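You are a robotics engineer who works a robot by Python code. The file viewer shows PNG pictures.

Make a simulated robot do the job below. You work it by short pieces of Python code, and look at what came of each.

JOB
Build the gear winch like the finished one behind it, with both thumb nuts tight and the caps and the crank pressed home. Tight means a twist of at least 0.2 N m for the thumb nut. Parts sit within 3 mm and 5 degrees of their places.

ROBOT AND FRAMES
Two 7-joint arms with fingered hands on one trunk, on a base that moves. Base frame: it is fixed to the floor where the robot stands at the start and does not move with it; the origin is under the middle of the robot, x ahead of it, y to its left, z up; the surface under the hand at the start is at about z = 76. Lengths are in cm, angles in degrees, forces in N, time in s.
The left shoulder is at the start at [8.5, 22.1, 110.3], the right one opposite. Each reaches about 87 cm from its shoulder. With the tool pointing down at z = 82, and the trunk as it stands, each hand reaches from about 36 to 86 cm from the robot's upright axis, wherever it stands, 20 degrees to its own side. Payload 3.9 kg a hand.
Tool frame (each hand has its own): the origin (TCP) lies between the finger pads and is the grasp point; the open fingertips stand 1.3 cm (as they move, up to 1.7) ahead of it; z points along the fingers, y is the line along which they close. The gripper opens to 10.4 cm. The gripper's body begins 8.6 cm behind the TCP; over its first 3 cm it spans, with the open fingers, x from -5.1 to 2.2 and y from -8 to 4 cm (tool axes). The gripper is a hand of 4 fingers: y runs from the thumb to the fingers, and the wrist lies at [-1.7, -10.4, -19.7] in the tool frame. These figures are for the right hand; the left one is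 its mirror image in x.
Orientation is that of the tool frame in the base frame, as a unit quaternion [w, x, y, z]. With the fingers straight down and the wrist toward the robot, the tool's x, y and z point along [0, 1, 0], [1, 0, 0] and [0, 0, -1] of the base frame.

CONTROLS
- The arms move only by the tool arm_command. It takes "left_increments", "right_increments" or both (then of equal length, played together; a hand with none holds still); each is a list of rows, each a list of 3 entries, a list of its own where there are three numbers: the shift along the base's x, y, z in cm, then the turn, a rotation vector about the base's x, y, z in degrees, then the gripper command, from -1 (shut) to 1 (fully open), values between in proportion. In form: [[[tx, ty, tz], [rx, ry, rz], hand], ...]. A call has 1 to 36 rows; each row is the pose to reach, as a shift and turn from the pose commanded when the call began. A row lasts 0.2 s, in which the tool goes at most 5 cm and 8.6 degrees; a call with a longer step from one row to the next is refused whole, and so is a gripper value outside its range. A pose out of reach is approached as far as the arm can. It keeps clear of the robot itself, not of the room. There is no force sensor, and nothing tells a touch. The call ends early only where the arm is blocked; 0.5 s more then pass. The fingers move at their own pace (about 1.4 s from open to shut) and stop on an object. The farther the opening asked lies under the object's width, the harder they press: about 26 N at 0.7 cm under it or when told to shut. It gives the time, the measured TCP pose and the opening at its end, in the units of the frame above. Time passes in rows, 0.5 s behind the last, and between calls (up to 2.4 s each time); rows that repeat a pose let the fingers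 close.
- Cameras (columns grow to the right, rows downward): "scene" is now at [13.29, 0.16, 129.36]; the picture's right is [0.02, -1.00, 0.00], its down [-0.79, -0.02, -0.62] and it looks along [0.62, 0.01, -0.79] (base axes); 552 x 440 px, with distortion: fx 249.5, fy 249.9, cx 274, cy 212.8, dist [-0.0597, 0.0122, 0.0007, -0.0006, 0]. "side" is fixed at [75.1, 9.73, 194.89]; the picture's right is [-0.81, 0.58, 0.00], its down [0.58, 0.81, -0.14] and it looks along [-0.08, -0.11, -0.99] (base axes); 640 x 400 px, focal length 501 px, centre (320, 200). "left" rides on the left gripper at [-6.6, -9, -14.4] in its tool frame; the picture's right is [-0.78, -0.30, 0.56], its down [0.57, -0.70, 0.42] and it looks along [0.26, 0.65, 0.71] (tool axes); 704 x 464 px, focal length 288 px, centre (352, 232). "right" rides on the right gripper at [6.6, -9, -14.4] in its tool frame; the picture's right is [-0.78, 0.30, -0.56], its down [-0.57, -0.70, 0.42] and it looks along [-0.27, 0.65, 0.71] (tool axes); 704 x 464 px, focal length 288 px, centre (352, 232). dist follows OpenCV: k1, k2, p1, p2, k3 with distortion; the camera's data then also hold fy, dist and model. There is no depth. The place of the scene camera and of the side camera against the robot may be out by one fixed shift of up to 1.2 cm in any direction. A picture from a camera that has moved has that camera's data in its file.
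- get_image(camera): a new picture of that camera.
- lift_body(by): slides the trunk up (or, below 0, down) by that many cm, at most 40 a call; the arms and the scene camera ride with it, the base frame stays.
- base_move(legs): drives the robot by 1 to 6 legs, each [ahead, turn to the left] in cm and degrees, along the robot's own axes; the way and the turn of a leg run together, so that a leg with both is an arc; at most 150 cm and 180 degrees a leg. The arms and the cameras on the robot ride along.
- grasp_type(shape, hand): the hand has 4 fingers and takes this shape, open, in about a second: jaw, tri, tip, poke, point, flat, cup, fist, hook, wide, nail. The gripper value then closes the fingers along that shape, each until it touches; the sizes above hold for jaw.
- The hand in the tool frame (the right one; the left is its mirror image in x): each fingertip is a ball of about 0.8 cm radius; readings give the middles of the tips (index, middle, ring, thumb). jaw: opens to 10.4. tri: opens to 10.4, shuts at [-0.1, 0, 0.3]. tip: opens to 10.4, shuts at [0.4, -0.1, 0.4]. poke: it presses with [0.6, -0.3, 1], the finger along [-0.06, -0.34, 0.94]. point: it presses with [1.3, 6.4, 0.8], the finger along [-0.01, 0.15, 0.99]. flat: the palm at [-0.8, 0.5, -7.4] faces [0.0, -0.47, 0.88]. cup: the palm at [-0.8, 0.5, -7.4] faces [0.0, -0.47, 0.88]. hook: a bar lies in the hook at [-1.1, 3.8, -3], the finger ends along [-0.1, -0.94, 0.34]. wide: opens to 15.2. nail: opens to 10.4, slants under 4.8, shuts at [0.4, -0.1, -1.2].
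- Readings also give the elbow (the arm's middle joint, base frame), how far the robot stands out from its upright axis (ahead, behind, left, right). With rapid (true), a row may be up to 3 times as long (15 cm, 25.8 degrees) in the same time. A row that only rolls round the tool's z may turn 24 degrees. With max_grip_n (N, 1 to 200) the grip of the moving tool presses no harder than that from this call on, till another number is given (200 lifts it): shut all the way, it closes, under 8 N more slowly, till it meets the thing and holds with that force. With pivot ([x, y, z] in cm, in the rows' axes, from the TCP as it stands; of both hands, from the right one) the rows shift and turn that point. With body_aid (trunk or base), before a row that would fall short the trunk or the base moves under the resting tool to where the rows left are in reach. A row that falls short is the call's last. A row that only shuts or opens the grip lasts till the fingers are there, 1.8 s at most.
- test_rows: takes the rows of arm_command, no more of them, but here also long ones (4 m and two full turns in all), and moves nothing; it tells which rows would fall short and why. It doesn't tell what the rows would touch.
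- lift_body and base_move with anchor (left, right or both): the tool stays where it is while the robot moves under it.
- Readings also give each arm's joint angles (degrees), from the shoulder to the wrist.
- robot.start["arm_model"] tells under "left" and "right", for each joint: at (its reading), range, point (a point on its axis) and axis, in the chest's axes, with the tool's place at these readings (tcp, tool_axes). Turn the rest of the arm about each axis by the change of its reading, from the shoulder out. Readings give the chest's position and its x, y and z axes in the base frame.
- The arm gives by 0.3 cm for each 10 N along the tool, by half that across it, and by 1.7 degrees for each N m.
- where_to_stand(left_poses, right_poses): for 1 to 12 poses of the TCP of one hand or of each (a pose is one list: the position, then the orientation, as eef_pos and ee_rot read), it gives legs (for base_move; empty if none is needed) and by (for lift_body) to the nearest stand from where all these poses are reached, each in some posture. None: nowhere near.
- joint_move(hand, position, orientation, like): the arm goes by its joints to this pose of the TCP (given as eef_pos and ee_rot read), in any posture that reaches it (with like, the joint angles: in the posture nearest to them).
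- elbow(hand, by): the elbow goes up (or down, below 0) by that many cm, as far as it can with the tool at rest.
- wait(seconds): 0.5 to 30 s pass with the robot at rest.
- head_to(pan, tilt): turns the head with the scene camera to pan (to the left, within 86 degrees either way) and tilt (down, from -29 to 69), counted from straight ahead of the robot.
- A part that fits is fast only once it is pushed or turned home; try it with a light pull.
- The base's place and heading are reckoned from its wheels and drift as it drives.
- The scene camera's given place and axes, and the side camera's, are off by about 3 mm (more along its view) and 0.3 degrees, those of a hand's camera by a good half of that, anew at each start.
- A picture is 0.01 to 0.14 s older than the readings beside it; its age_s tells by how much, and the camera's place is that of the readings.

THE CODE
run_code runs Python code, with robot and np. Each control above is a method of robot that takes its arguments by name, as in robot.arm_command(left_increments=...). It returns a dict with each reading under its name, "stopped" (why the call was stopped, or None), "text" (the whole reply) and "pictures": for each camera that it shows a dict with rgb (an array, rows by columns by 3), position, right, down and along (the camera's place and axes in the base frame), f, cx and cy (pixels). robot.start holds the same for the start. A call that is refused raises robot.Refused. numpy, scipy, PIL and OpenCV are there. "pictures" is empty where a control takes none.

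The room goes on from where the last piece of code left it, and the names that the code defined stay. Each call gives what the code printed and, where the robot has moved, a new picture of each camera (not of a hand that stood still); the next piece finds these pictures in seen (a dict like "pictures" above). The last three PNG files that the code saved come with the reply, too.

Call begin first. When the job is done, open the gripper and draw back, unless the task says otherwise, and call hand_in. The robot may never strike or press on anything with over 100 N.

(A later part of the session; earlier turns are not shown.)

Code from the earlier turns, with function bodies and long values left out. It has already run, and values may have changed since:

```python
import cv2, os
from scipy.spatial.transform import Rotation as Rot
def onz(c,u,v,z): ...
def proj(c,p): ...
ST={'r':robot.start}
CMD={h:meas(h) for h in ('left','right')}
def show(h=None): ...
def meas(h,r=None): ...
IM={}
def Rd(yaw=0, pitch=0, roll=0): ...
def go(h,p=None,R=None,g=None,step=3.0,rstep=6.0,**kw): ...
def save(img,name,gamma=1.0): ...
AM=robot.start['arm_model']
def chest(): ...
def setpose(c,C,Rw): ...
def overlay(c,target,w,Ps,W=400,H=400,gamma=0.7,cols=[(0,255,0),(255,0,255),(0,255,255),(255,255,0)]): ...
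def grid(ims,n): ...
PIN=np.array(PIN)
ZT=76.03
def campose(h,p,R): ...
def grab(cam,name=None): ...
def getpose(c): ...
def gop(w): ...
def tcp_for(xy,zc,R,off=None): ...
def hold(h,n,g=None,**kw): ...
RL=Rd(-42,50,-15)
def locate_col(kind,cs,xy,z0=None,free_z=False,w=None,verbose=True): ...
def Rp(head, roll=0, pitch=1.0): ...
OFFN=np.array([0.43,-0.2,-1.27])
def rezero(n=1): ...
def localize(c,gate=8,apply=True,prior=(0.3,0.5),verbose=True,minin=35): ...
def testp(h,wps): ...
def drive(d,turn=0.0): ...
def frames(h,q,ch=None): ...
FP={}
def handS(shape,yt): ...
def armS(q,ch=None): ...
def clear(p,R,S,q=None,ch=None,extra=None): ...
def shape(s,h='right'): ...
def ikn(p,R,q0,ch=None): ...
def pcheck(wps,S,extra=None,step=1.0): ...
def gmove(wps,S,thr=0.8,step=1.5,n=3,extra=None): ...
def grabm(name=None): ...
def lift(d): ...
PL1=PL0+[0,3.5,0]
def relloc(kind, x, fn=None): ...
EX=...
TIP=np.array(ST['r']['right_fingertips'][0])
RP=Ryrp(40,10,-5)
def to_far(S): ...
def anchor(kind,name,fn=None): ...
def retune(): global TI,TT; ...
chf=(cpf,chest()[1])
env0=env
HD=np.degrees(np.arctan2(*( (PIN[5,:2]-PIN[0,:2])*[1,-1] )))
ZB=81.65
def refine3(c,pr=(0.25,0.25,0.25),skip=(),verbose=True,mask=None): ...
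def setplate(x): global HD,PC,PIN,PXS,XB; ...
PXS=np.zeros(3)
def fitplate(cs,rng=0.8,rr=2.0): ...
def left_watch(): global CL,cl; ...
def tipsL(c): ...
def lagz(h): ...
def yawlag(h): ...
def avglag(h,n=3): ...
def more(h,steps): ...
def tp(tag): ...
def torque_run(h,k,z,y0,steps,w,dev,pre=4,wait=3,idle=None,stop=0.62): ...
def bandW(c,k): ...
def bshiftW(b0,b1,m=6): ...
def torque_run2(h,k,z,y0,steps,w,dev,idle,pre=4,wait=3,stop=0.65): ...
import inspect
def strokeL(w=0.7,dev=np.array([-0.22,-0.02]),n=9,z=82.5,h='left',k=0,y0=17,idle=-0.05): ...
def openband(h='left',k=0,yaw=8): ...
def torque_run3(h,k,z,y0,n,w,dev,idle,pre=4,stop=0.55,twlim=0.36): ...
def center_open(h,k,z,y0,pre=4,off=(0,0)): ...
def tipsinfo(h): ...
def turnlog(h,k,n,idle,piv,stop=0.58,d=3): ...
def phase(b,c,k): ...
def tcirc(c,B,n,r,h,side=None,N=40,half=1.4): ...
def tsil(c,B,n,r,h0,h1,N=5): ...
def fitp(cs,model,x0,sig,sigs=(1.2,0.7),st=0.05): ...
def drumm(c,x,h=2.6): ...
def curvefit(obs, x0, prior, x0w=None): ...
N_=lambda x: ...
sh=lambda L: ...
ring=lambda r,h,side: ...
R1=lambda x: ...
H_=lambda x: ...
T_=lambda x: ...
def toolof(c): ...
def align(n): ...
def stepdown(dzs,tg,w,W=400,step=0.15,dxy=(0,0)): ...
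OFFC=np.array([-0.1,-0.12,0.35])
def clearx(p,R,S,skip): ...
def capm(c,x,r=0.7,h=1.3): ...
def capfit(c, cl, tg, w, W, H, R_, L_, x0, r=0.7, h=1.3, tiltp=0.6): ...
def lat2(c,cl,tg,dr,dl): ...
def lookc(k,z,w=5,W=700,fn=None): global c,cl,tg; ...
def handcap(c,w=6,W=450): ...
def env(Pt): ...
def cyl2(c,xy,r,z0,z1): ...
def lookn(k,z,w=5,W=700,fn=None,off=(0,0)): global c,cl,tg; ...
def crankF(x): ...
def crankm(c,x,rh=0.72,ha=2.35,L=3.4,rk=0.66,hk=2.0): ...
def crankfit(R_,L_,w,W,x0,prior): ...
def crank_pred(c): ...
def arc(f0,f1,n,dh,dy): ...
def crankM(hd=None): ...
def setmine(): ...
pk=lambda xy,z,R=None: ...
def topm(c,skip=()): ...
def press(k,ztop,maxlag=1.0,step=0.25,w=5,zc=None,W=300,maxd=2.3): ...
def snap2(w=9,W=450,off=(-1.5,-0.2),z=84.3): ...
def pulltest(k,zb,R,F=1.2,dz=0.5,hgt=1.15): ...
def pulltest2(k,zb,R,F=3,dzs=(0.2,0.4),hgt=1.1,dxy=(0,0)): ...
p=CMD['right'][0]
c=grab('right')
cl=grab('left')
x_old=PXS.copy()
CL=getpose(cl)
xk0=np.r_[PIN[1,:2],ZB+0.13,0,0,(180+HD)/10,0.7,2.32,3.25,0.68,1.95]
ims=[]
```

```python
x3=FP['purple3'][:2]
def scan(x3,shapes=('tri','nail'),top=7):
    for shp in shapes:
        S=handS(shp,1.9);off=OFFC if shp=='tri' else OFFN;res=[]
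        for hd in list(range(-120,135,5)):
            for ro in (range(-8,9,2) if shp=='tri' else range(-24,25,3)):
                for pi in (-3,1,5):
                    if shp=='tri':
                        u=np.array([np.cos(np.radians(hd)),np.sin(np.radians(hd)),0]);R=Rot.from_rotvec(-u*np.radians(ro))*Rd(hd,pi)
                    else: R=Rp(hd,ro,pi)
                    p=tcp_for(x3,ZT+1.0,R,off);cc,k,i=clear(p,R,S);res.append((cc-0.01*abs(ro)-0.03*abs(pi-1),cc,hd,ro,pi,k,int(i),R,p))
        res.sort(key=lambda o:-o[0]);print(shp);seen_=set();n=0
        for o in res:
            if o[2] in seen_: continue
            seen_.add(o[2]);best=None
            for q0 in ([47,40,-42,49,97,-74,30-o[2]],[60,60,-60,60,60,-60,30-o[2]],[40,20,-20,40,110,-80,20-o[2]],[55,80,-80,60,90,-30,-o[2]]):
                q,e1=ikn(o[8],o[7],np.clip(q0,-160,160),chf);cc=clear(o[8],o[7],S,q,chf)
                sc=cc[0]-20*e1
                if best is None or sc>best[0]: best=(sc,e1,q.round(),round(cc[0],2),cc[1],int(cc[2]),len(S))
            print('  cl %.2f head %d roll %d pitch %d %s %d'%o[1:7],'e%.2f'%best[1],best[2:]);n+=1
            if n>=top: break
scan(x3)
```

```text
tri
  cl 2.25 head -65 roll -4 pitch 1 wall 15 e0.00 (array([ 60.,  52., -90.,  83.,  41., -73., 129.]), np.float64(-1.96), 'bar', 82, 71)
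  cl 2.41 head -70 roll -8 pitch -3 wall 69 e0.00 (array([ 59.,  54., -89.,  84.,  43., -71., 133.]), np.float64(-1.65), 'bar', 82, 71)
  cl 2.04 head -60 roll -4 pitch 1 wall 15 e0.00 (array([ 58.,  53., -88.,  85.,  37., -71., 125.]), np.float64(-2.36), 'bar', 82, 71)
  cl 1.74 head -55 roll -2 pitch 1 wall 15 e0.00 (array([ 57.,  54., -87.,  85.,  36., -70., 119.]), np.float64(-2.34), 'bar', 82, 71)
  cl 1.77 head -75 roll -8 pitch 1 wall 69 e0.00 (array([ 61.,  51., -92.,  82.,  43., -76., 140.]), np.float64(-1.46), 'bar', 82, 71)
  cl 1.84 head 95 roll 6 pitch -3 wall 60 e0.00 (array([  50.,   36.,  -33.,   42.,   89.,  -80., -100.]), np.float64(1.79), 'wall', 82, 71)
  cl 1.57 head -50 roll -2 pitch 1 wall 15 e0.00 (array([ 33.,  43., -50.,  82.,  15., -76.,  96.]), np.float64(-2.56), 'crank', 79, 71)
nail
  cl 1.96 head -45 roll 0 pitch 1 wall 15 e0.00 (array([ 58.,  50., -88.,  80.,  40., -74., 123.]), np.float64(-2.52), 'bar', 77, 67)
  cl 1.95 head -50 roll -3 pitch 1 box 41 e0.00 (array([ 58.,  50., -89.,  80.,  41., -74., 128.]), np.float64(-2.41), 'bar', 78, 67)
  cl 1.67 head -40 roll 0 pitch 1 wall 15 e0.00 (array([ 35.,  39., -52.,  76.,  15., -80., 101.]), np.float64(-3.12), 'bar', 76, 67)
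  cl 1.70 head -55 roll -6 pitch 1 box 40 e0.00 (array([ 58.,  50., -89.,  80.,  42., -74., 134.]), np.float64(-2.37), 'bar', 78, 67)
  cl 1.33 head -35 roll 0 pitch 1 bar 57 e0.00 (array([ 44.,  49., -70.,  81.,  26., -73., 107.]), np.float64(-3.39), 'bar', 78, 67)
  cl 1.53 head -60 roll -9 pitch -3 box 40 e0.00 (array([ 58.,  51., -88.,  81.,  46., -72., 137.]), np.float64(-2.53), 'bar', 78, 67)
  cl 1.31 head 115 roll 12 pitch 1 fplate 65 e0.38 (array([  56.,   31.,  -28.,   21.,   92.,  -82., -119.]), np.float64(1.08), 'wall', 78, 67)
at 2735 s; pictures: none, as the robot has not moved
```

```python
def Rt3(hd,ro,pi):
    u=np.array([np.cos(np.radians(hd)),np.sin(np.radians(hd)),0]);return Rot.from_rotvec(-u*np.radians(ro))*Rd(hd,pi)
S=handS('tri',1.9);res=[]
for hd in range(80,126,3):
    for ro in (0,2,4,6,8):
        for pi in (-1,1,3):
            R=Rt3(hd,ro,pi);p=tcp_for(x3,ZT+1.0,R,OFFC);cc,k,i=clear(p,R,S)
            if cc<0.9: continue
            q,e=ikn(p,R,[50,36,-33,42,89,-80,-5-hd],chf);ca=clear(p,R,S,q,chf);res.append((min(cc,ca[0])-10*e-0.03*ro,round(cc,2),hd,ro,pi,k,int(i),round(e,2),q.round(),round(ca[0],2),ca[1],int(ca[2])))
res.sort(key=lambda o:-o[0])
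for o in res[:16]: print(o[1:])
R=Rt3(98,4,1);p=tcp_for(x3,ZT+1.0,R,OFFC);A=np.c_[p+R.apply(S[:,:3]),S[:,3]];o=env(A[:,:3]);print({k:round(float((v-A[:,3]).min()),2) for k,v in o.items() if (v-A[:,3]).min()<5});print(S[[59,60,61,62,63,64,65,68,69,70]])
```

```text
(np.float64(1.71), 98, 8, -1, 'gears', 69, np.float64(0.0), array([  51.,   36.,  -32.,   39.,   90.,  -82., -106.]), np.float64(1.61), 'wall', 82)
(np.float64(1.41), 92, 6, -1, 'gears', 69, np.float64(0.0), array([ 49.,  37., -32.,  42.,  90., -80., -98.]), np.float64(1.41), 'gears', 69)
(np.float64(1.76), 95, 6, -1, 'wall', 60, np.float64(0.0), array([  52.,   35.,  -32.,   37.,   90.,  -82., -103.]), np.float64(1.38), 'wall', 82)
(np.float64(1.26), 89, 4, -1, 'wall', 40, np.float64(0.0), array([ 50.,  36., -32.,  41.,  90., -79., -95.]), np.float64(1.26), 'wall', 40)
(np.float64(1.27), 89, 4, 1, 'wall', 40, np.float64(0.0), array([ 51.,  35., -31.,  36.,  91., -80., -98.]), np.float64(1.27), 'wall', 40)
(np.float64(1.27), 92, 6, 1, 'gears', 69, np.float64(0.0), array([  51.,   36.,  -31.,   38.,   91.,  -81., -101.]), np.float64(1.27), 'gears', 69)
(np.float64(1.3), 95, 8, 3, 'gears', 69, np.float64(0.0), array([  52.,   35.,  -30.,   33.,   93.,  -82., -108.]), np.float64(1.3), 'gears', 69)
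(np.float64(1.26), 89, 4, 3, 'gears', 69, np.float64(0.01), array([  53.,   34.,  -30.,   31.,   92.,  -82., -102.]), np.float64(1.19), 'wall', 82)
(np.float64(1.22), 92, 6, 3, 'gears', 69, np.float64(0.0), array([  53.,   34.,  -30.,   32.,   92.,  -82., -105.]), np.float64(1.22), 'gears', 69)
(np.float64(1.11), 86, 4, -1, 'wall', 40, np.float64(0.0), array([ 48.,  38., -31.,  45.,  90., -78., -91.]), np.float64(1.11), 'wall', 40)
(np.float64(1.23), 95, 8, -1, 'gears', 69, np.float64(0.0), array([  48.,   37.,  -32.,   43.,   90.,  -80., -101.]), np.float64(1.23), 'gears', 69)
(np.float64(1.42), 92, 4, -1, 'wall', 40, np.float64(0.0), array([  53.,   35.,  -33.,   35.,   90.,  -81., -100.]), np.float64(1.11), 'wall', 82)
(np.float64(1.2), 95, 8, 1, 'gears', 69, np.float64(0.0), array([  50.,   36.,  -31.,   39.,   92.,  -81., -104.]), np.float64(1.2), 'gears', 69)
(np.float64(1.06), 86, 4, 1, 'gears', 69, np.float64(0.0), array([ 49.,  37., -31.,  42.,  91., -78., -93.]), np.float64(1.06), 'gears', 69)
(np.float64(1.05), 89, 6, -1, 'gears', 69, np.float64(0.0), array([ 47.,  38., -31.,  46.,  90., -78., -94.]), np.float64(1.05), 'gears', 69)
(np.float64(0.97), 83, 4, -1, 'wall', 40, np.float64(0.0), array([ 46.,  39., -31.,  48.,  89., -76., -87.]), np.float64(0.97), 'wall', 40)
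{'wall': 0.1, 'box': 4.77, 'fplate': 4.48, 'gears': 2.89, 'bar': 3.66}
[[ -1.65   -7.1   -15.3     3.3  ]
 [ -1.65   -8.5   -17.2     3.6  ]
 [ -1.667 -10.167 -19.367   3.667]
 [ -1.683 -11.833 -21.533   3.733]
 [ -1.7   -13.5   -23.7     3.8  ]
 [  1.5    -8.    -14.3     0.8  ]
 [  2.75   -8.625 -14.625   0.8  ]
 [  6.5   -10.5   -15.6     0.8  ]
 [  6.85   -9.5   -15.2     1.9  ]
 [  7.1   -10.2   -16.      1.7  ]]
at 2735 s; pictures: none, as the robot has not moved
```

```python
save(np.hstack([cv2.resize(IM['sd_f']['rgb'],(960,600)),cv2.resize(IM['sc_f']['rgb'],(752,600))]),'b.png',0.7)
print(ST['r']['text']);print(robot.start['arm_model'].keys())
```

```text
clock: 2735.1
left_eef_pos: [52.47, 20.82, 86.55]
left_ee_rot: [0.434, 0.885, 0.171, -0.009]
left_opening: 0.63
left_shape: tri
left_fingertips: [[-0.69, 1.13, 0.37], [1.03, 1.07, 0.33], [2.98, -0.63, -5.45], [0.0, -1.2, 0.32]]
left_joint angles: [51.7, 10.1, -85.7, 11.1, 2.8, 86.9, 59.4]
left_elbow: [19.59, 32.03, 107.99]
right_eef_pos: [45.64, 5.13, 91.05]
right_ee_rot: [0.004, 0.422, 0.906, 0.01]
right_opening: 0.0
right_shape: poke
right_fingertips: [[0.7, 0.01, 0.28], [-1.05, -0.32, -4.56], [-2.99, -0.7, -5.44], [0.69, -0.25, -3.87]]
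right_joint angles: [2.4, 53.2, -41.7, 136.9, 11.1, -68.4, 48.4]
right_elbow: [27.62, -35.9, 107.08]
right joints allow a turn about the tool's z of: [80.0, -250.0]
trunk travel left (down, up): [-70.8, 23.2]
robot x, y, heading: [0.11, 0.06, 24.3]
stands out: [66.4, 24.3, 29.4, 51.8]
chest position: [0.21, -0.09, 125.57]
chest axes: [[0.9117, 0.4109, -0.0004], [-0.4109, 0.9117, 0.0], [0.0003, 0.0002, 1.0]]
head pan, tilt: [1.1, 51.8]
dict_keys(['left', 'right'])
at 2735 s; pictures: b.png
```

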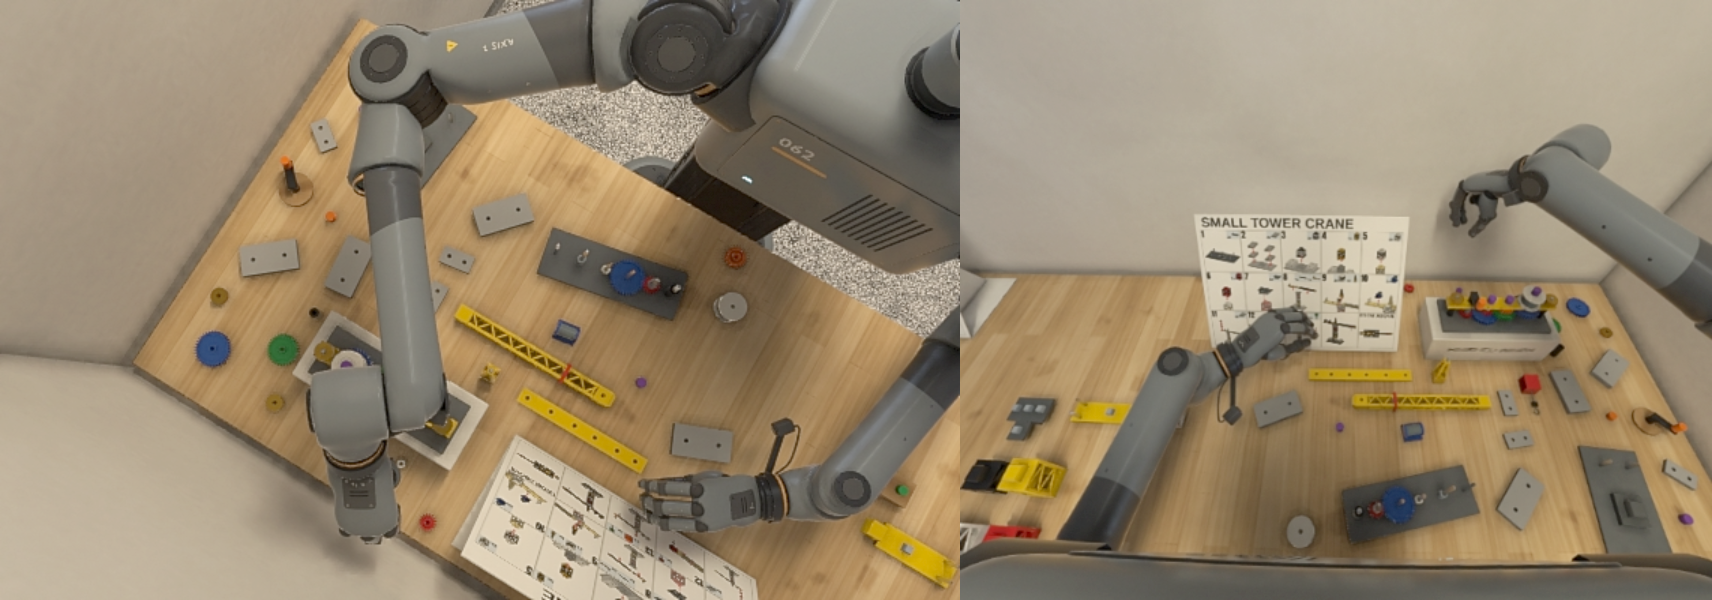

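```python
go('right',np.r_[48,-22,96.],Rd(25,1),step=2)
go('left',PL1+[5,2,1.5],Rot.from_euler('z',-18,degrees=True)*RL,step=2,rstep=4);cl=left_watch()
r=shape('tri');hold('right',2);hold('right',1,gop(2.3),max_grip_n=5);hold('right',3);print(ST['r']['right_fingertips'])
S=handS('tri',1.95)
for p,yaw in (([57,-36,108],60),([56,-40,106],50),([55,-42,106],70),([58,-32,108],80)):
    R=Rd(yaw,1);q,e=ikn(np.array(p,float),R,ST['r']['right_joint angles']);cp,cR=chest()
    print(p,yaw,e.round(2),q.round(),min(clear(np.array(p)+d,R,S,q,(cp+d,cR)) for d in [np.array([a,0,-6.]) for a in np.linspace(0,27.6,8)]),testp('right',[(p,R)]))
```

```text
loc left inl 18 / 36 tcp dev [-0.209 -0.054 -0.017] rot [-0.166  0.425 -0.191]
loc left inl 18 / 29 tcp dev [-0.197 -0.06  -0.02 ] rot [ 0.029 -0.003  0.006]
refine3 left [-0.037  0.026 -0.   ] score 181 -> 185
[ 0.036  0.051 -0.049]
[[0.89, 1.91, 0.41], [-1.09, 1.94, 0.31], [-3.0, -0.68, -5.28], [-0.04, -2.07, 0.33]]
[57, -36, 108] 60 0.0 [ 28.  62.  -3.  96.  92. -88. -39.] (np.float64(6.681736563872741), 'wall', np.int64(40)) every row is in reach
[56, -40, 106] 50 0.0 [ 20.  65.   1.  97.  90. -82. -35.] (np.float64(6.584093114490139), 'bar', np.int64(32)) every row is in reach
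[55, -42, 106] 70 0.0 [ 28.  61.   1.  86.  96. -97. -57.] (np.float64(6.584093114490139), 'bar', np.int64(21)) every row is in reach
[58, -32, 108] 80 0.01 [ 39.  54.  -8.  88.  95. -99. -54.] (np.float64(5.7308233743493195), 'crank', np.int64(21)) every row is in reach
at 2745 s; pictures: scene, right, left, side
```

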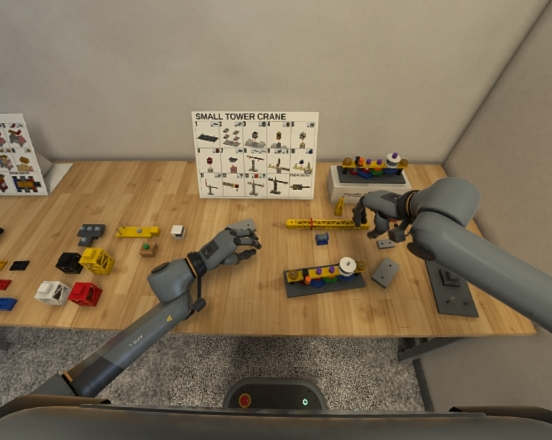

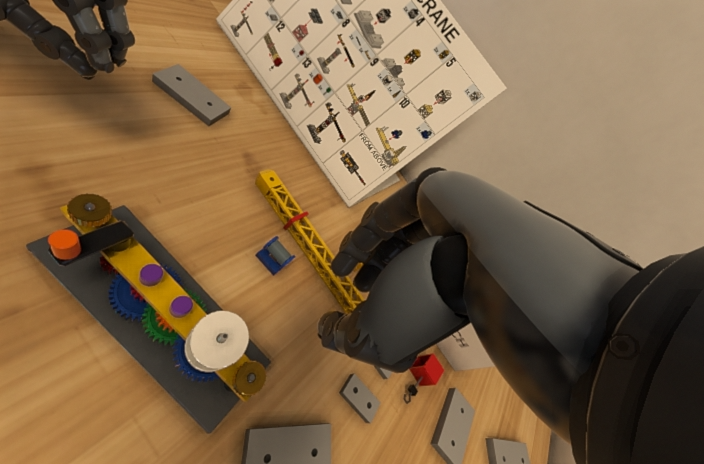

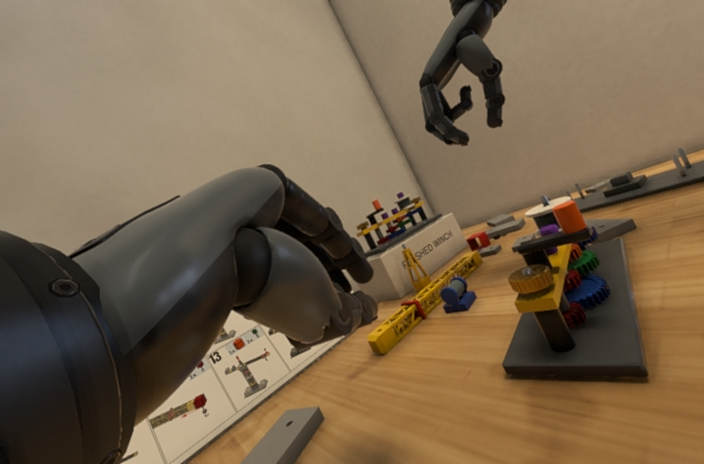

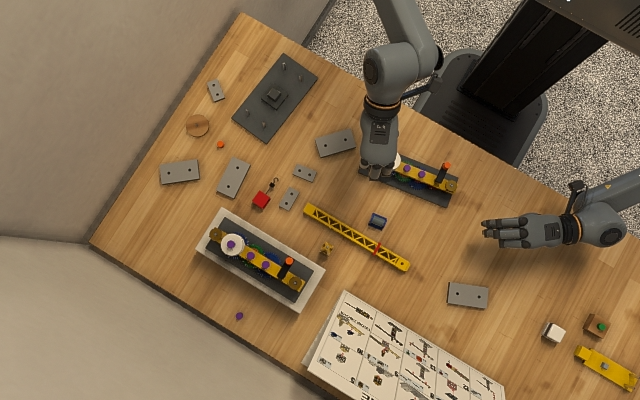

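```python
RT=Rd(65,1);gmove([(np.r_[56,-35,106.],RT)],S,thr=2,step=2.5,n=8);show('right');retune();rezero()
SREF2=grab('side');to_far(S);print(chest())
c=grabm();save(c['rgb'],'a.png',0.7)
```

```text
min clear 11.75 now (np.float64(18.472323008111935), 'rwall', np.int64(83))
right pos [ 56.274 -35.163 106.02 ] dev [ 0.274 -0.163  0.02 ] drot [-0.021 -0.119  0.171] open 2.44 elbow [37.56, -36.51, 119.63] j [29.8, 72.0, -14.9, 96.5, 104.3, -78.1, -44.9]
loc right inl 62 / 85 tcp dev [0.028 0.129 0.001] rot [-0.159  0.02   0.315]
heading 24.912882297187657
loc right inl 61 / 78 tcp dev [-0.332  0.185 -0.03 ] rot [-0.151  0.139 -0.016]
drive clear (np.float64(5.505186889484058), 'crank', np.int64(19))
lift None [  0.121  -0.167 119.8  ]
drive None [24.9, 10.87, 24.1] [ 27.191  -0.544 119.9  ] []
left pos [69.375  6.623 89.84 ] dev [ 0.287 -0.366 -0.016] drot [ 0.111  0.236 -0.095] open 0.63 elbow [8.72, 50.55, 100.23] j [-18.3, 49.0, -30.5, 118.5, -23.9, 20.7, 60.6]
right pos [ 83.306 -35.671  99.95 ] dev [ 0.382 -0.157 -0.04 ] drot [-0.103 -0.114 -0.135] open 2.44 elbow [62.15, -25.52, 114.26] j [29.8, 72.2, -15.5, 96.6, 104.3, -77.5, -45.0]
(array([ 27.191,  -0.544, 119.9  ]), Rotation.from_matrix(array([[ 1.   ,  0.017, -0.001],
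                            [-0.017,  1.   , -0.   ],
                            [ 0.001,  0.   ,  1.   ]])))
at 2752 s; pictures: scene, right, left, side, a.png
```

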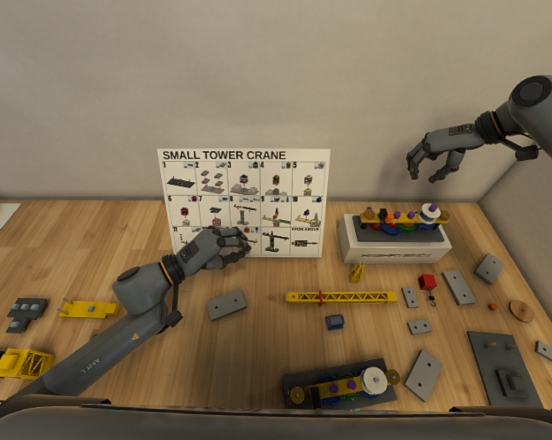

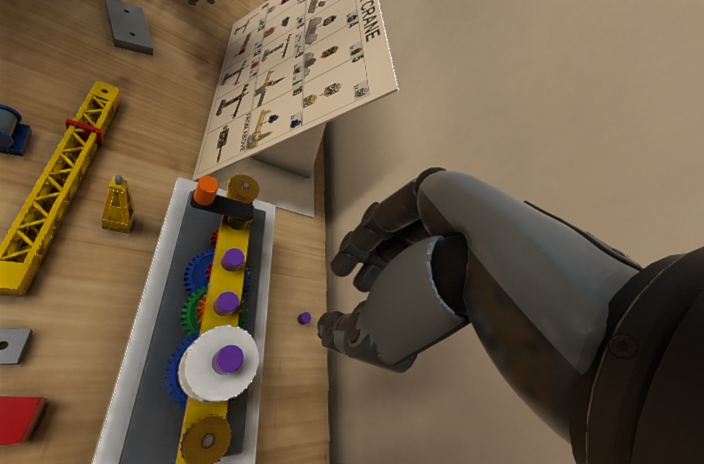

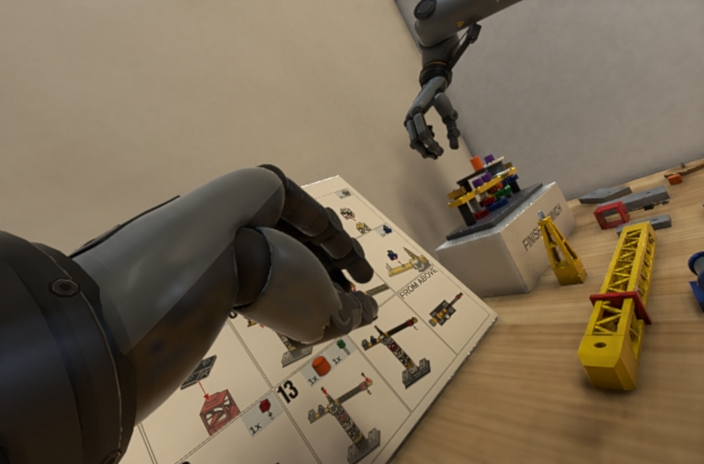

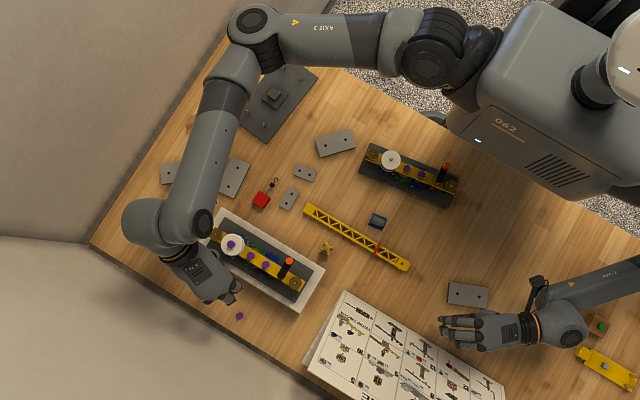

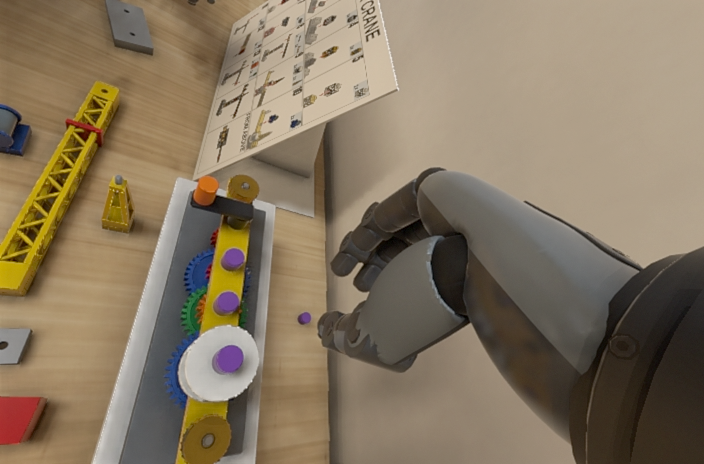

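```python
c=grab('right');pm,Rm=meas('right');print(pm,CMD['right'][0])
setpose(c,*campose('right',np.r_[CMD['right'][0][:2],pm[2]],Rm))
from PIL import Image,ImageDraw
im=Image.fromarray(c['rgb']).resize((1408,928),Image.LANCZOS);im.save('a.png')
```

```text
[ 83.306 -35.671  99.95 ] [ 82.923 -35.514  99.99 ]
at 2752 s; pictures: a.png
```

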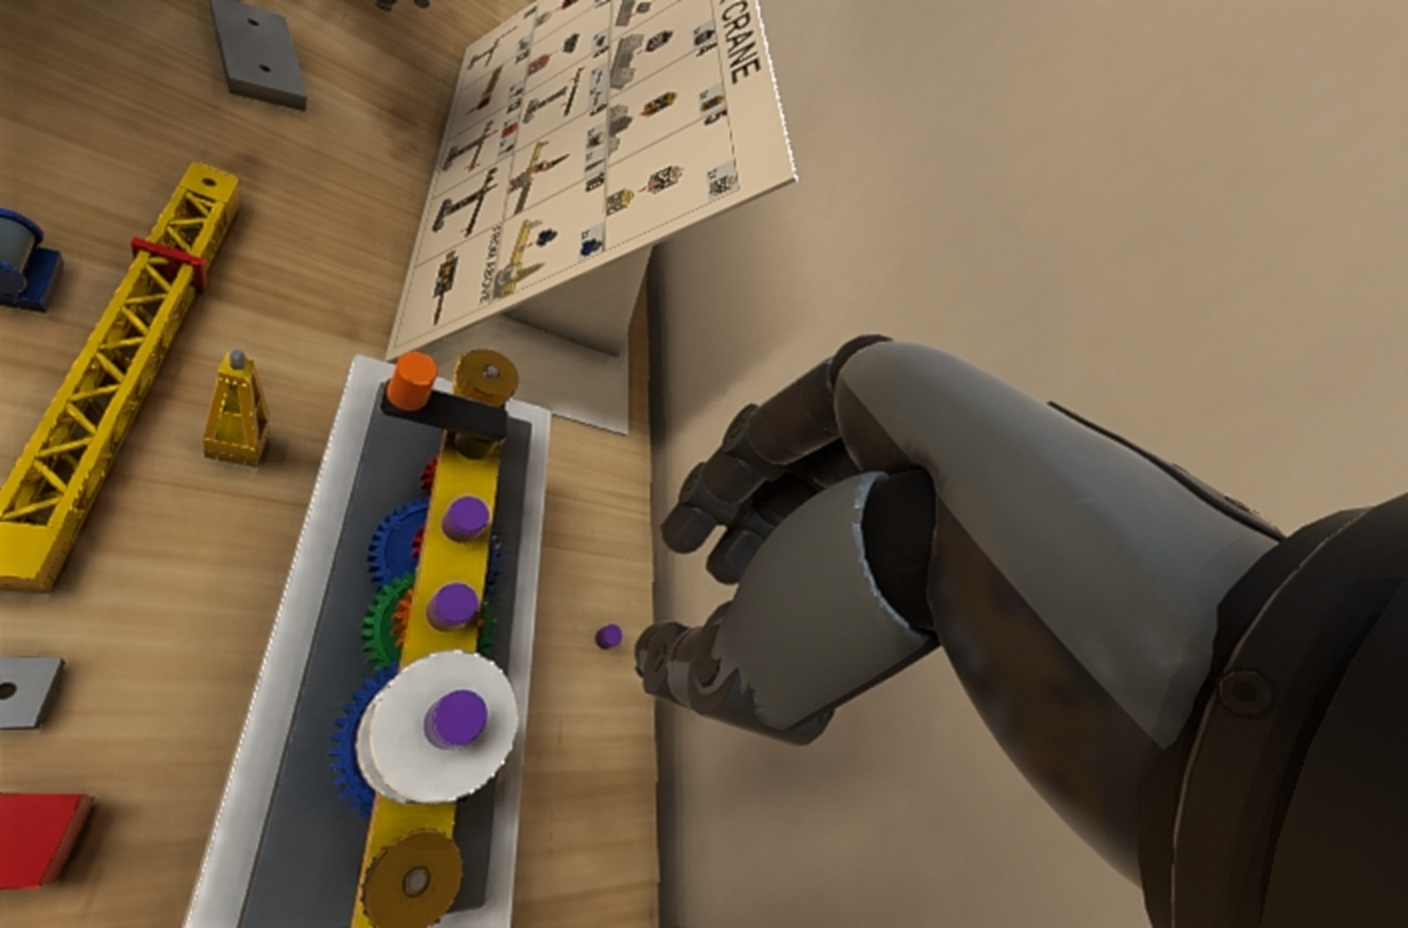

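```python
names=['dcap','cap3','cap2','lnut','rnut','purple3','box_rl','sheet_tr']
ims=[]
for n in names:
    P=FP[n]
    ims.append(overlay(c,P,5,[P[None]],340,340,0.6))
    print(n,np.round(onz(c,proj(c,P),P[2]),2) if False else '')
save(grid(ims,4),'a.png')
y=locate_col('cap',[c],FP['purple3'][:2]);print(y[:2]-FP['purple3'][:2])
```

```text
dcap 
cap3 
cap2 
lnut 
rnut 
purple3 
box_rl 
sheet_tr 
col fit [ 91.664 -31.237  -0.076   0.   ] inl 0.92
[0.215 0.593]
at 2752 s; pictures: a.png
```

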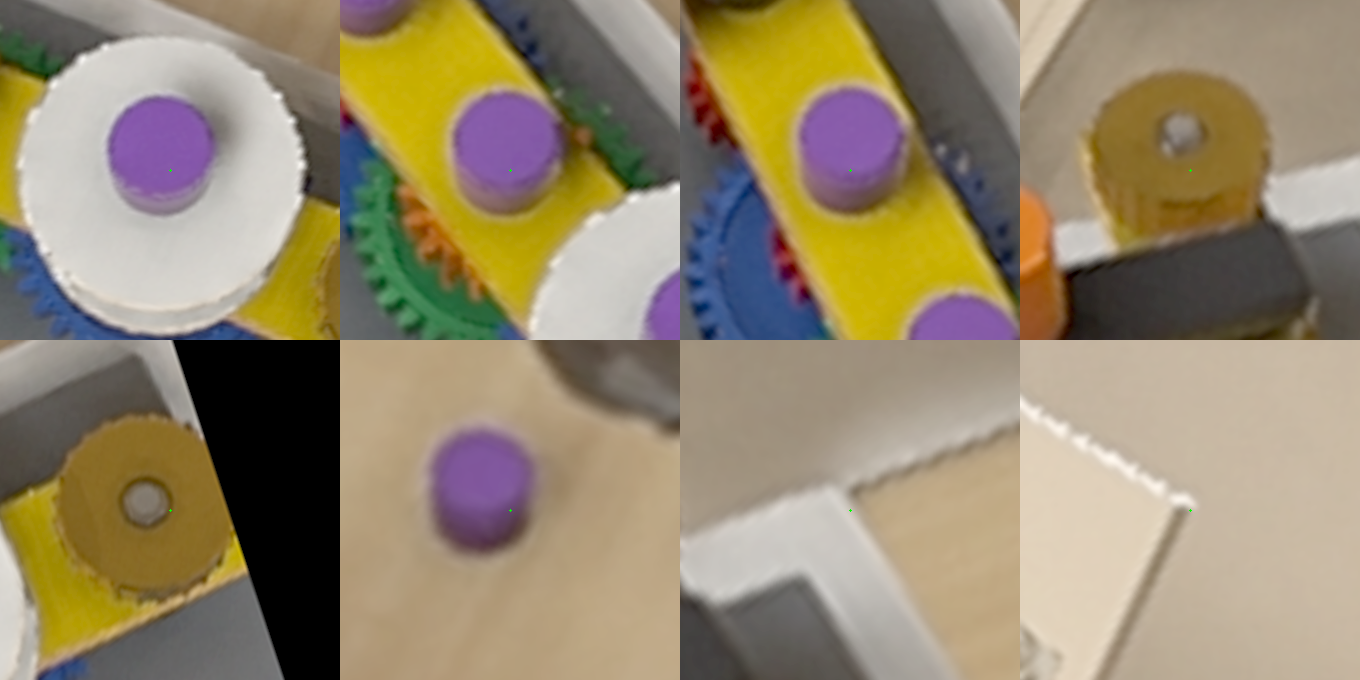

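```python
x3=anchor('cap','purple3')
c=grab('right');pm,Rm=meas('right');setpose(c,*campose('right',np.r_[CMD['right'][0][:2],pm[2]],Rm))
print(pm,CMD['right'][0])
ims=[]
for n in names:
    P=FP[n]
    ims.append(overlay(c,P,5,[P[None]],340,340,0.6))
save(grid(ims,4),'a.png')
```

```text
col fit [ 91.66  -31.238  -0.073   0.   ] inl 0.9
frame shift [0.212 0.591]
[ 83.306 -35.671  99.95 ] [ 82.712 -36.105  99.99 ]
at 2752 s; pictures: a.png
```

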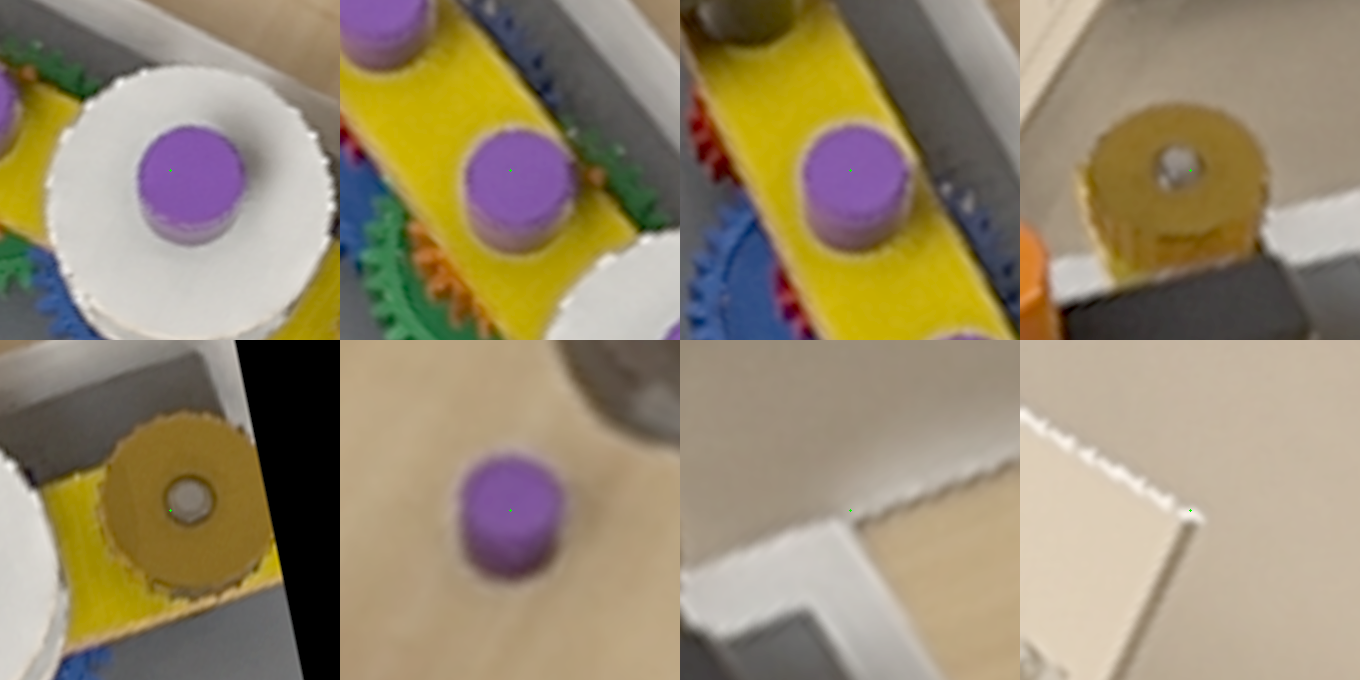

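```python
S=handS('tri',1.95)
q0=np.array([51,35,-31,36,91,-80,-98.])
res=[]
for hd in (80,85,89,93,97,102):
  for ro in (0,2,4,6,8):
    for pi in (-1,1,3,5):
        R=Rt3(hd,ro,pi);p=tcp_for(x3,ZT+0.8,R,OFFC)
        q,e=ikn(p,R,q0)
        if e>0.1: continue
        A=np.vstack([np.c_[p+R.apply(S[:,:3]),S[:,3]],armS(q)])
        o=env(A[:,:3]);o={k:(v-A[:,3]).min() for k,v in o.items() if k not in('table',)}
        k=sorted(o,key=o.get)[:3]
        res.append((o[k[0]],hd,ro,pi,[(kk,round(o[kk],2)) for kk in k],q.round()))
res.sort(key=lambda r:-r[0])
for r in res[:14]: print(r)
```

```text
(np.float64(1.4459834653313135), 97, 8, -1, [('gears', np.float64(1.45)), ('wall', np.float64(1.69)), ('bar', np.float64(2.28))], array([  51.,   35.,  -32.,   37.,   90.,  -80., -106.]))
(np.float64(1.4294918860544077), 93, 6, -1, [('gears', np.float64(1.43)), ('wall', np.float64(1.71)), ('bar', np.float64(2.1))], array([  51.,   35.,  -32.,   37.,   90.,  -80., -101.]))
(np.float64(1.2715211412178262), 89, 4, 1, [('wall', np.float64(1.27)), ('gears', np.float64(1.32)), ('bar', np.float64(1.97))], array([  53.,   33.,  -31.,   32.,   91.,  -80., -100.]))
(np.float64(1.2593866013053456), 89, 4, -1, [('wall', np.float64(1.26)), ('gears', np.float64(1.5)), ('bar', np.float64(1.99))], array([ 51.,  35., -32.,  37.,  90., -79., -97.]))
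(np.float64(1.2523751891761918), 93, 6, 1, [('wall', np.float64(1.25)), ('gears', np.float64(1.33)), ('bar', np.float64(2.15))], array([  53.,   33.,  -31.,   31.,   91.,  -81., -105.]))
(np.float64(1.117772092914052), 97, 8, 1, [('wall', np.float64(1.12)), ('gears', np.float64(1.52)), ('bar', np.float64(2.4))], array([  54.,   33.,  -31.,   30.,   91.,  -82., -110.]))
(np.float64(1.051899326557849), 85, 4, -1, [('gears', np.float64(1.05)), ('wall', np.float64(1.06)), ('bar', np.float64(1.35))], array([ 48.,  37., -31.,  43.,  89., -76., -91.]))
(np.float64(0.9949539245252592), 93, 8, 5, [('gears', np.float64(0.99)), ('wall', np.float64(1.22)), ('bar', np.float64(1.79))], array([  56.,   32.,  -28.,   23.,   93.,  -82., -112.]))
(np.float64(0.9121443512705065), 89, 6, -1, [('gears', np.float64(0.91)), ('bar', np.float64(1.41)), ('wall', np.float64(1.57))], array([ 48.,  37., -31.,  43.,  89., -77., -95.]))
(np.float64(0.8348560378096153), 89, 4, 3, [('wall', np.float64(0.83)), ('gears', np.float64(1.17)), ('bar', np.float64(1.97))], array([  57.,   31.,  -30.,   23.,   92.,  -81., -105.]))
(np.float64(0.8310879268782427), 93, 8, -1, [('gears', np.float64(0.83)), ('bar', np.float64(1.54)), ('wall', np.float64(2.09))], array([  48.,   37.,  -31.,   43.,   90.,  -78., -100.]))
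(np.float64(0.8176667096669887), 85, 2, 3, [('wall', np.float64(0.82)), ('gears', np.float64(1.15)), ('bar', np.float64(1.78))], array([  56.,   32.,  -30.,   25.,   92.,  -80., -100.]))
(np.float64(0.8085681873017965), 85, 4, 1, [('gears', np.float64(0.81)), ('wall', np.float64(1.1)), ('bar', np.float64(1.28))], array([ 49.,  36., -31.,  40.,  91., -77., -93.]))
(np.float64(0.8067975832318979), 93, 8, 3, [('gears', np.float64(0.81)), ('bar', np.float64(1.7)), ('wall', np.float64(1.85))], array([  51.,   34.,  -30.,   33.,   92.,  -80., -106.]))
at 2752 s; pictures: none, as the robot has not moved
```

```python
R3=Rt3(92,5.5,0)
pg=tcp_for(x3,ZT+0.8,R3,OFFC);print(pg,AM['right']['range'])
w=[(np.array([87.5,-33.5,100]),Rt3(80,3,0.5)),(np.r_[pg[0]-0.5,pg[1],98],R3),(np.r_[pg[0]-0.3,pg[1],90],R3),(pg+[0,0,5],R3),(pg,R3)]
pcheck(w[:2],S);pcheck(w[:3],S);pcheck(w[:4],S)
print(ST['r']['right_joint angles'],ST['r']['right_fingertips'])
```

```text
[ 91.311 -31.714  77.169] [[-66.0, 170.0], [-23.0, 147.0], [-147.0, 147.0], [2.0, 144.0], [-164.0, 164.0], [-115.0, 115.0], [-172.0, 172.0]]
pcheck (2.15, 'wall', 40, 71, array([ 90.8, -31.7,  98. ])) ikerr 0.00 [ 53.  53. -28.  68.  99. -92. -76.]
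pcheck (1.95, 'wall', 40, 71, array([ 91. , -31.7,  90. ])) ikerr 0.00 [ 49.  49. -30.  63.  97. -86. -83.]
pcheck (1.65, 'wall', 40, 71, array([ 91.3, -31.7,  82.2])) ikerr 0.00 [ 49.  42. -33.  50.  94. -82. -92.]
[29.8, 72.2, -15.5, 96.6, 104.3, -77.5, -45.0] [[0.89, 1.91, 0.41], [-1.09, 1.94, 0.31], [-3.0, -0.68, -5.28], [-0.04, -2.07, 0.33]]
at 2752 s; pictures: none, as the robot has not moved
```

```python
gmove(w[:2],S,thr=1.0,step=1.5);show('right')
c,x,dz=relloc('cap',x3);print(x-x3,dz)
```

```text
min clear 2.15 now (np.float64(1.4478549407455943), 'wall', np.int64(40))
right pos [ 91.497 -31.14   97.97 ] dev [ 0.686  0.575 -0.03 ] drot [ 0.347  0.01  -0.271] open 2.44 elbow [68.8, -13.51, 113.01] j [53.7, 51.9, -27.9, 67.0, 98.7, -92.0, -75.9]
col fit [ 91.382 -31.788  -0.035   0.   ] inl 0.82
[-0.066  0.041] -0.030000000000001137
at 2754 s; pictures: scene, right, side
```

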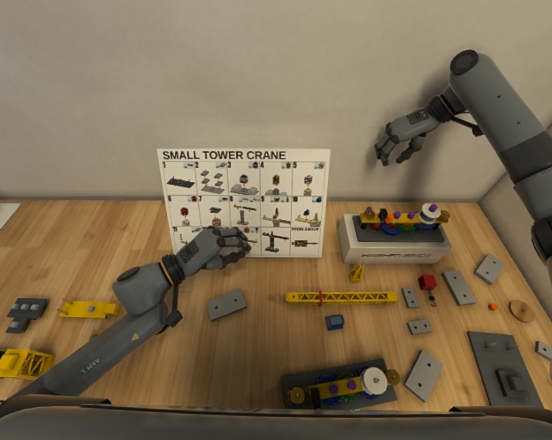

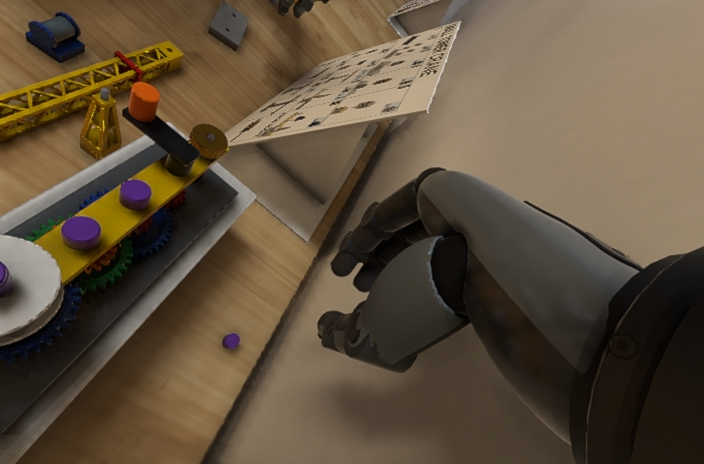

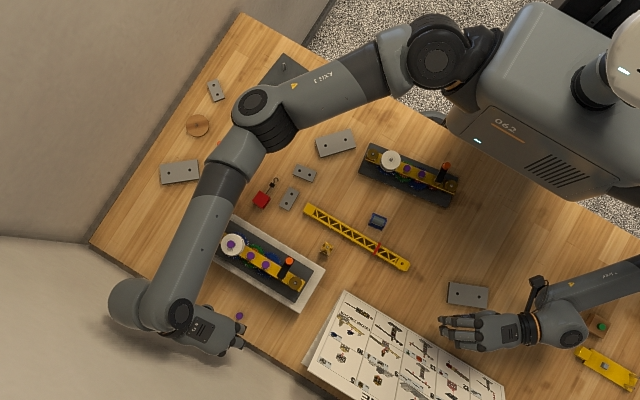

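```python
print(S[38:44])
L=np.array([[97.2,l,ZT] for l in np.arange(-42,-10,1.0)])
im=c['rgb'].copy();im=cv2.resize(im,None,fx=2,fy=2,interpolation=cv2.INTER_CUBIC)
for u,v in proj(c,L): cv2.circle(im,(int(2*u+.5),int(2*v+.5)),2,(0,255,0),-1)
L2=np.array([[83.3,l,84.7] for l in np.arange(-46,-20,1.0)])
for u,v in proj(c,L2): cv2.circle(im,(int(2*u+.5),int(2*v+.5)),2,(255,0,255),-1)
save(im,'a.png')
```

```text
[[ -3.4     0.85   -4.2     1.   ]
 [ -3.4    -0.5    -4.4     1.   ]
 [ -3.8     2.7    -8.3     1.35 ]
 [ -3.652   1.24   -9.      1.42 ]
 [ -3.504  -0.22   -9.7     1.49 ]
 [ -3.356  -1.68  -10.4     1.56 ]]
at 2754 s; pictures: a.png
```

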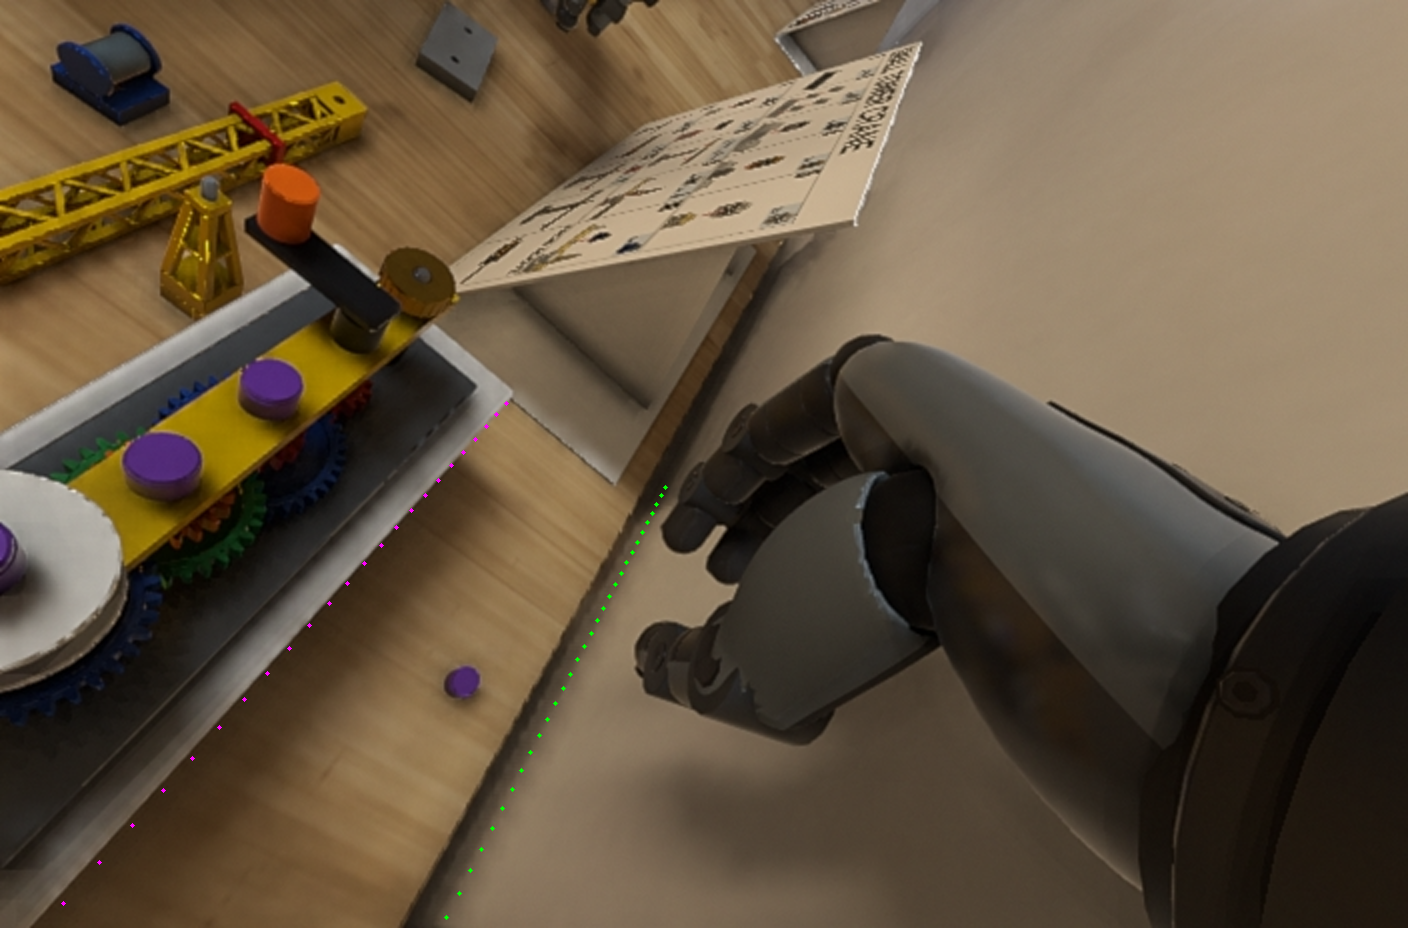

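```python
x3=x.copy();pg=tcp_for(x3,ZT+0.8,R3,OFFC)
d0=meas('right')[0]-CMD['right'][0]
def down(zs,ax,R=None):
    R=R or CMD['right'][1]
    for z in zs:
        gmove([(np.r_[pg[0]+ax,pg[1],z],R)],S,thr=0.9,step=1.0)
        dv=meas('right')[0]-CMD['right'][0]-d0;print(z,'dev',dv.round(2),np.degrees((meas('right')[1]*R.inv()).as_rotvec()).round(2),ST['r']['right_joint angles'])
        if np.linalg.norm(dv)>0.2: raise RuntimeError('touch?')
down([95,92,89,86],-0.2)
c,x,dz=relloc('cap',x3);print(x-x3,dz)
```

```text
min clear 1.91 now (np.float64(1.2233959112601638), 'wall', np.int64(40))
95 dev [-0.01 -0.22  0.01] [ 0.35  0.01 -0.27] [52.2, 50.1, -28.6, 65.0, 97.3, -90.0, -78.4]
Traceback (most recent call last):
  File "code421", line 9, in <module>
    down([95,92,89,86],-0.2)
    ~~~~^^^^^^^^^^^^^^^^^^^^
  File "code421", line 8, in down
    if np.linalg.norm(dv)>0.2: raise RuntimeError('touch?')
                               ^^^^^^^^^^^^^^^^^^^^^^^^^^^^
RuntimeError: touch?
at 2756 s; pictures: scene, right, side
```

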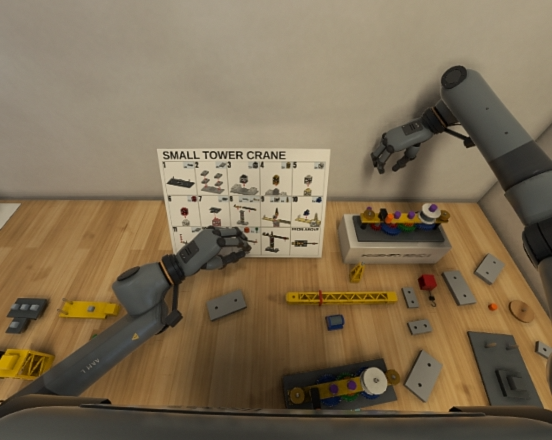

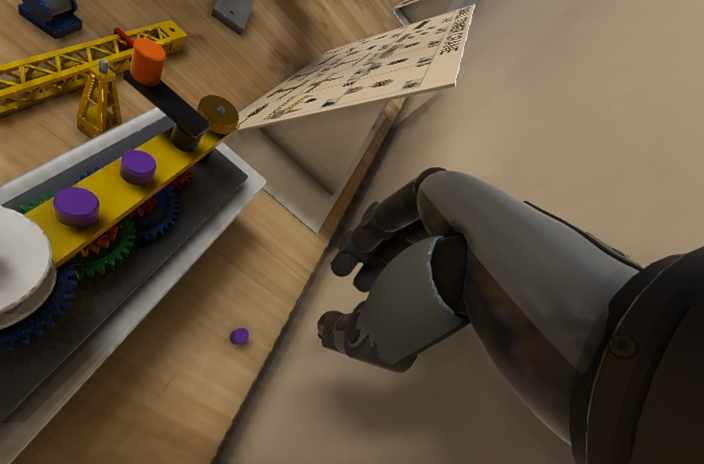

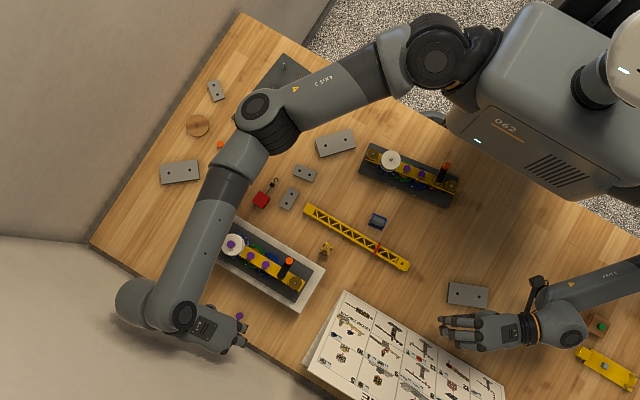

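```python
r0=np.degrees((meas('right')[1]*R3.inv()).as_rotvec())
def down(zs,ax,R=None):
    R=R or CMD['right'][1]
    for z in zs:
        gmove([(np.r_[pg[0]+ax,pg[1],z],R)],S,thr=0.9,step=1.0)
        dv=meas('right')[0]-CMD['right'][0]-d0;dr=np.degrees((meas('right')[1]*R.inv()).as_rotvec())-r0
        print(z,'dev',dv.round(2),dr.round(2),ST['r']['right_joint angles'])
        if np.linalg.norm(dv)>0.45 or np.linalg.norm(dr)>0.35: raise RuntimeError('touch?')
down([92,89,86],-0.2)
c,x,dz=relloc('cap',x3);print(x-x3,dz)
```

```text
min clear 1.91 now (np.float64(1.1841842950655432), 'wall', np.int64(40))
92 dev [ 0.05 -0.15 -0.13] [-0.02 -0.11 -0.  ] [50.6, 48.4, -29.2, 63.0, 96.1, -87.9, -80.9]
min clear 1.91 now (np.float64(1.2230410618786975), 'wall', np.int64(40))
89 dev [ 0.01 -0.04  0.04] [-0.02 -0.11 -0.  ] [49.5, 46.4, -29.9, 60.4, 94.8, -86.1, -83.7]
min clear 1.91 now (np.float64(1.394716735436313), 'wall', np.int64(40))
86 dev [-0.16  0.01  0.02] [-0.02 -0.11 -0.  ] [48.6, 44.2, -30.5, 57.2, 93.7, -84.2, -86.7]
col fit [ 91.526 -31.82   -0.04    0.   ] inl 0.86
[ 0.143 -0.031] -0.010000000000005116
at 2759 s; pictures: scene, right, side
```

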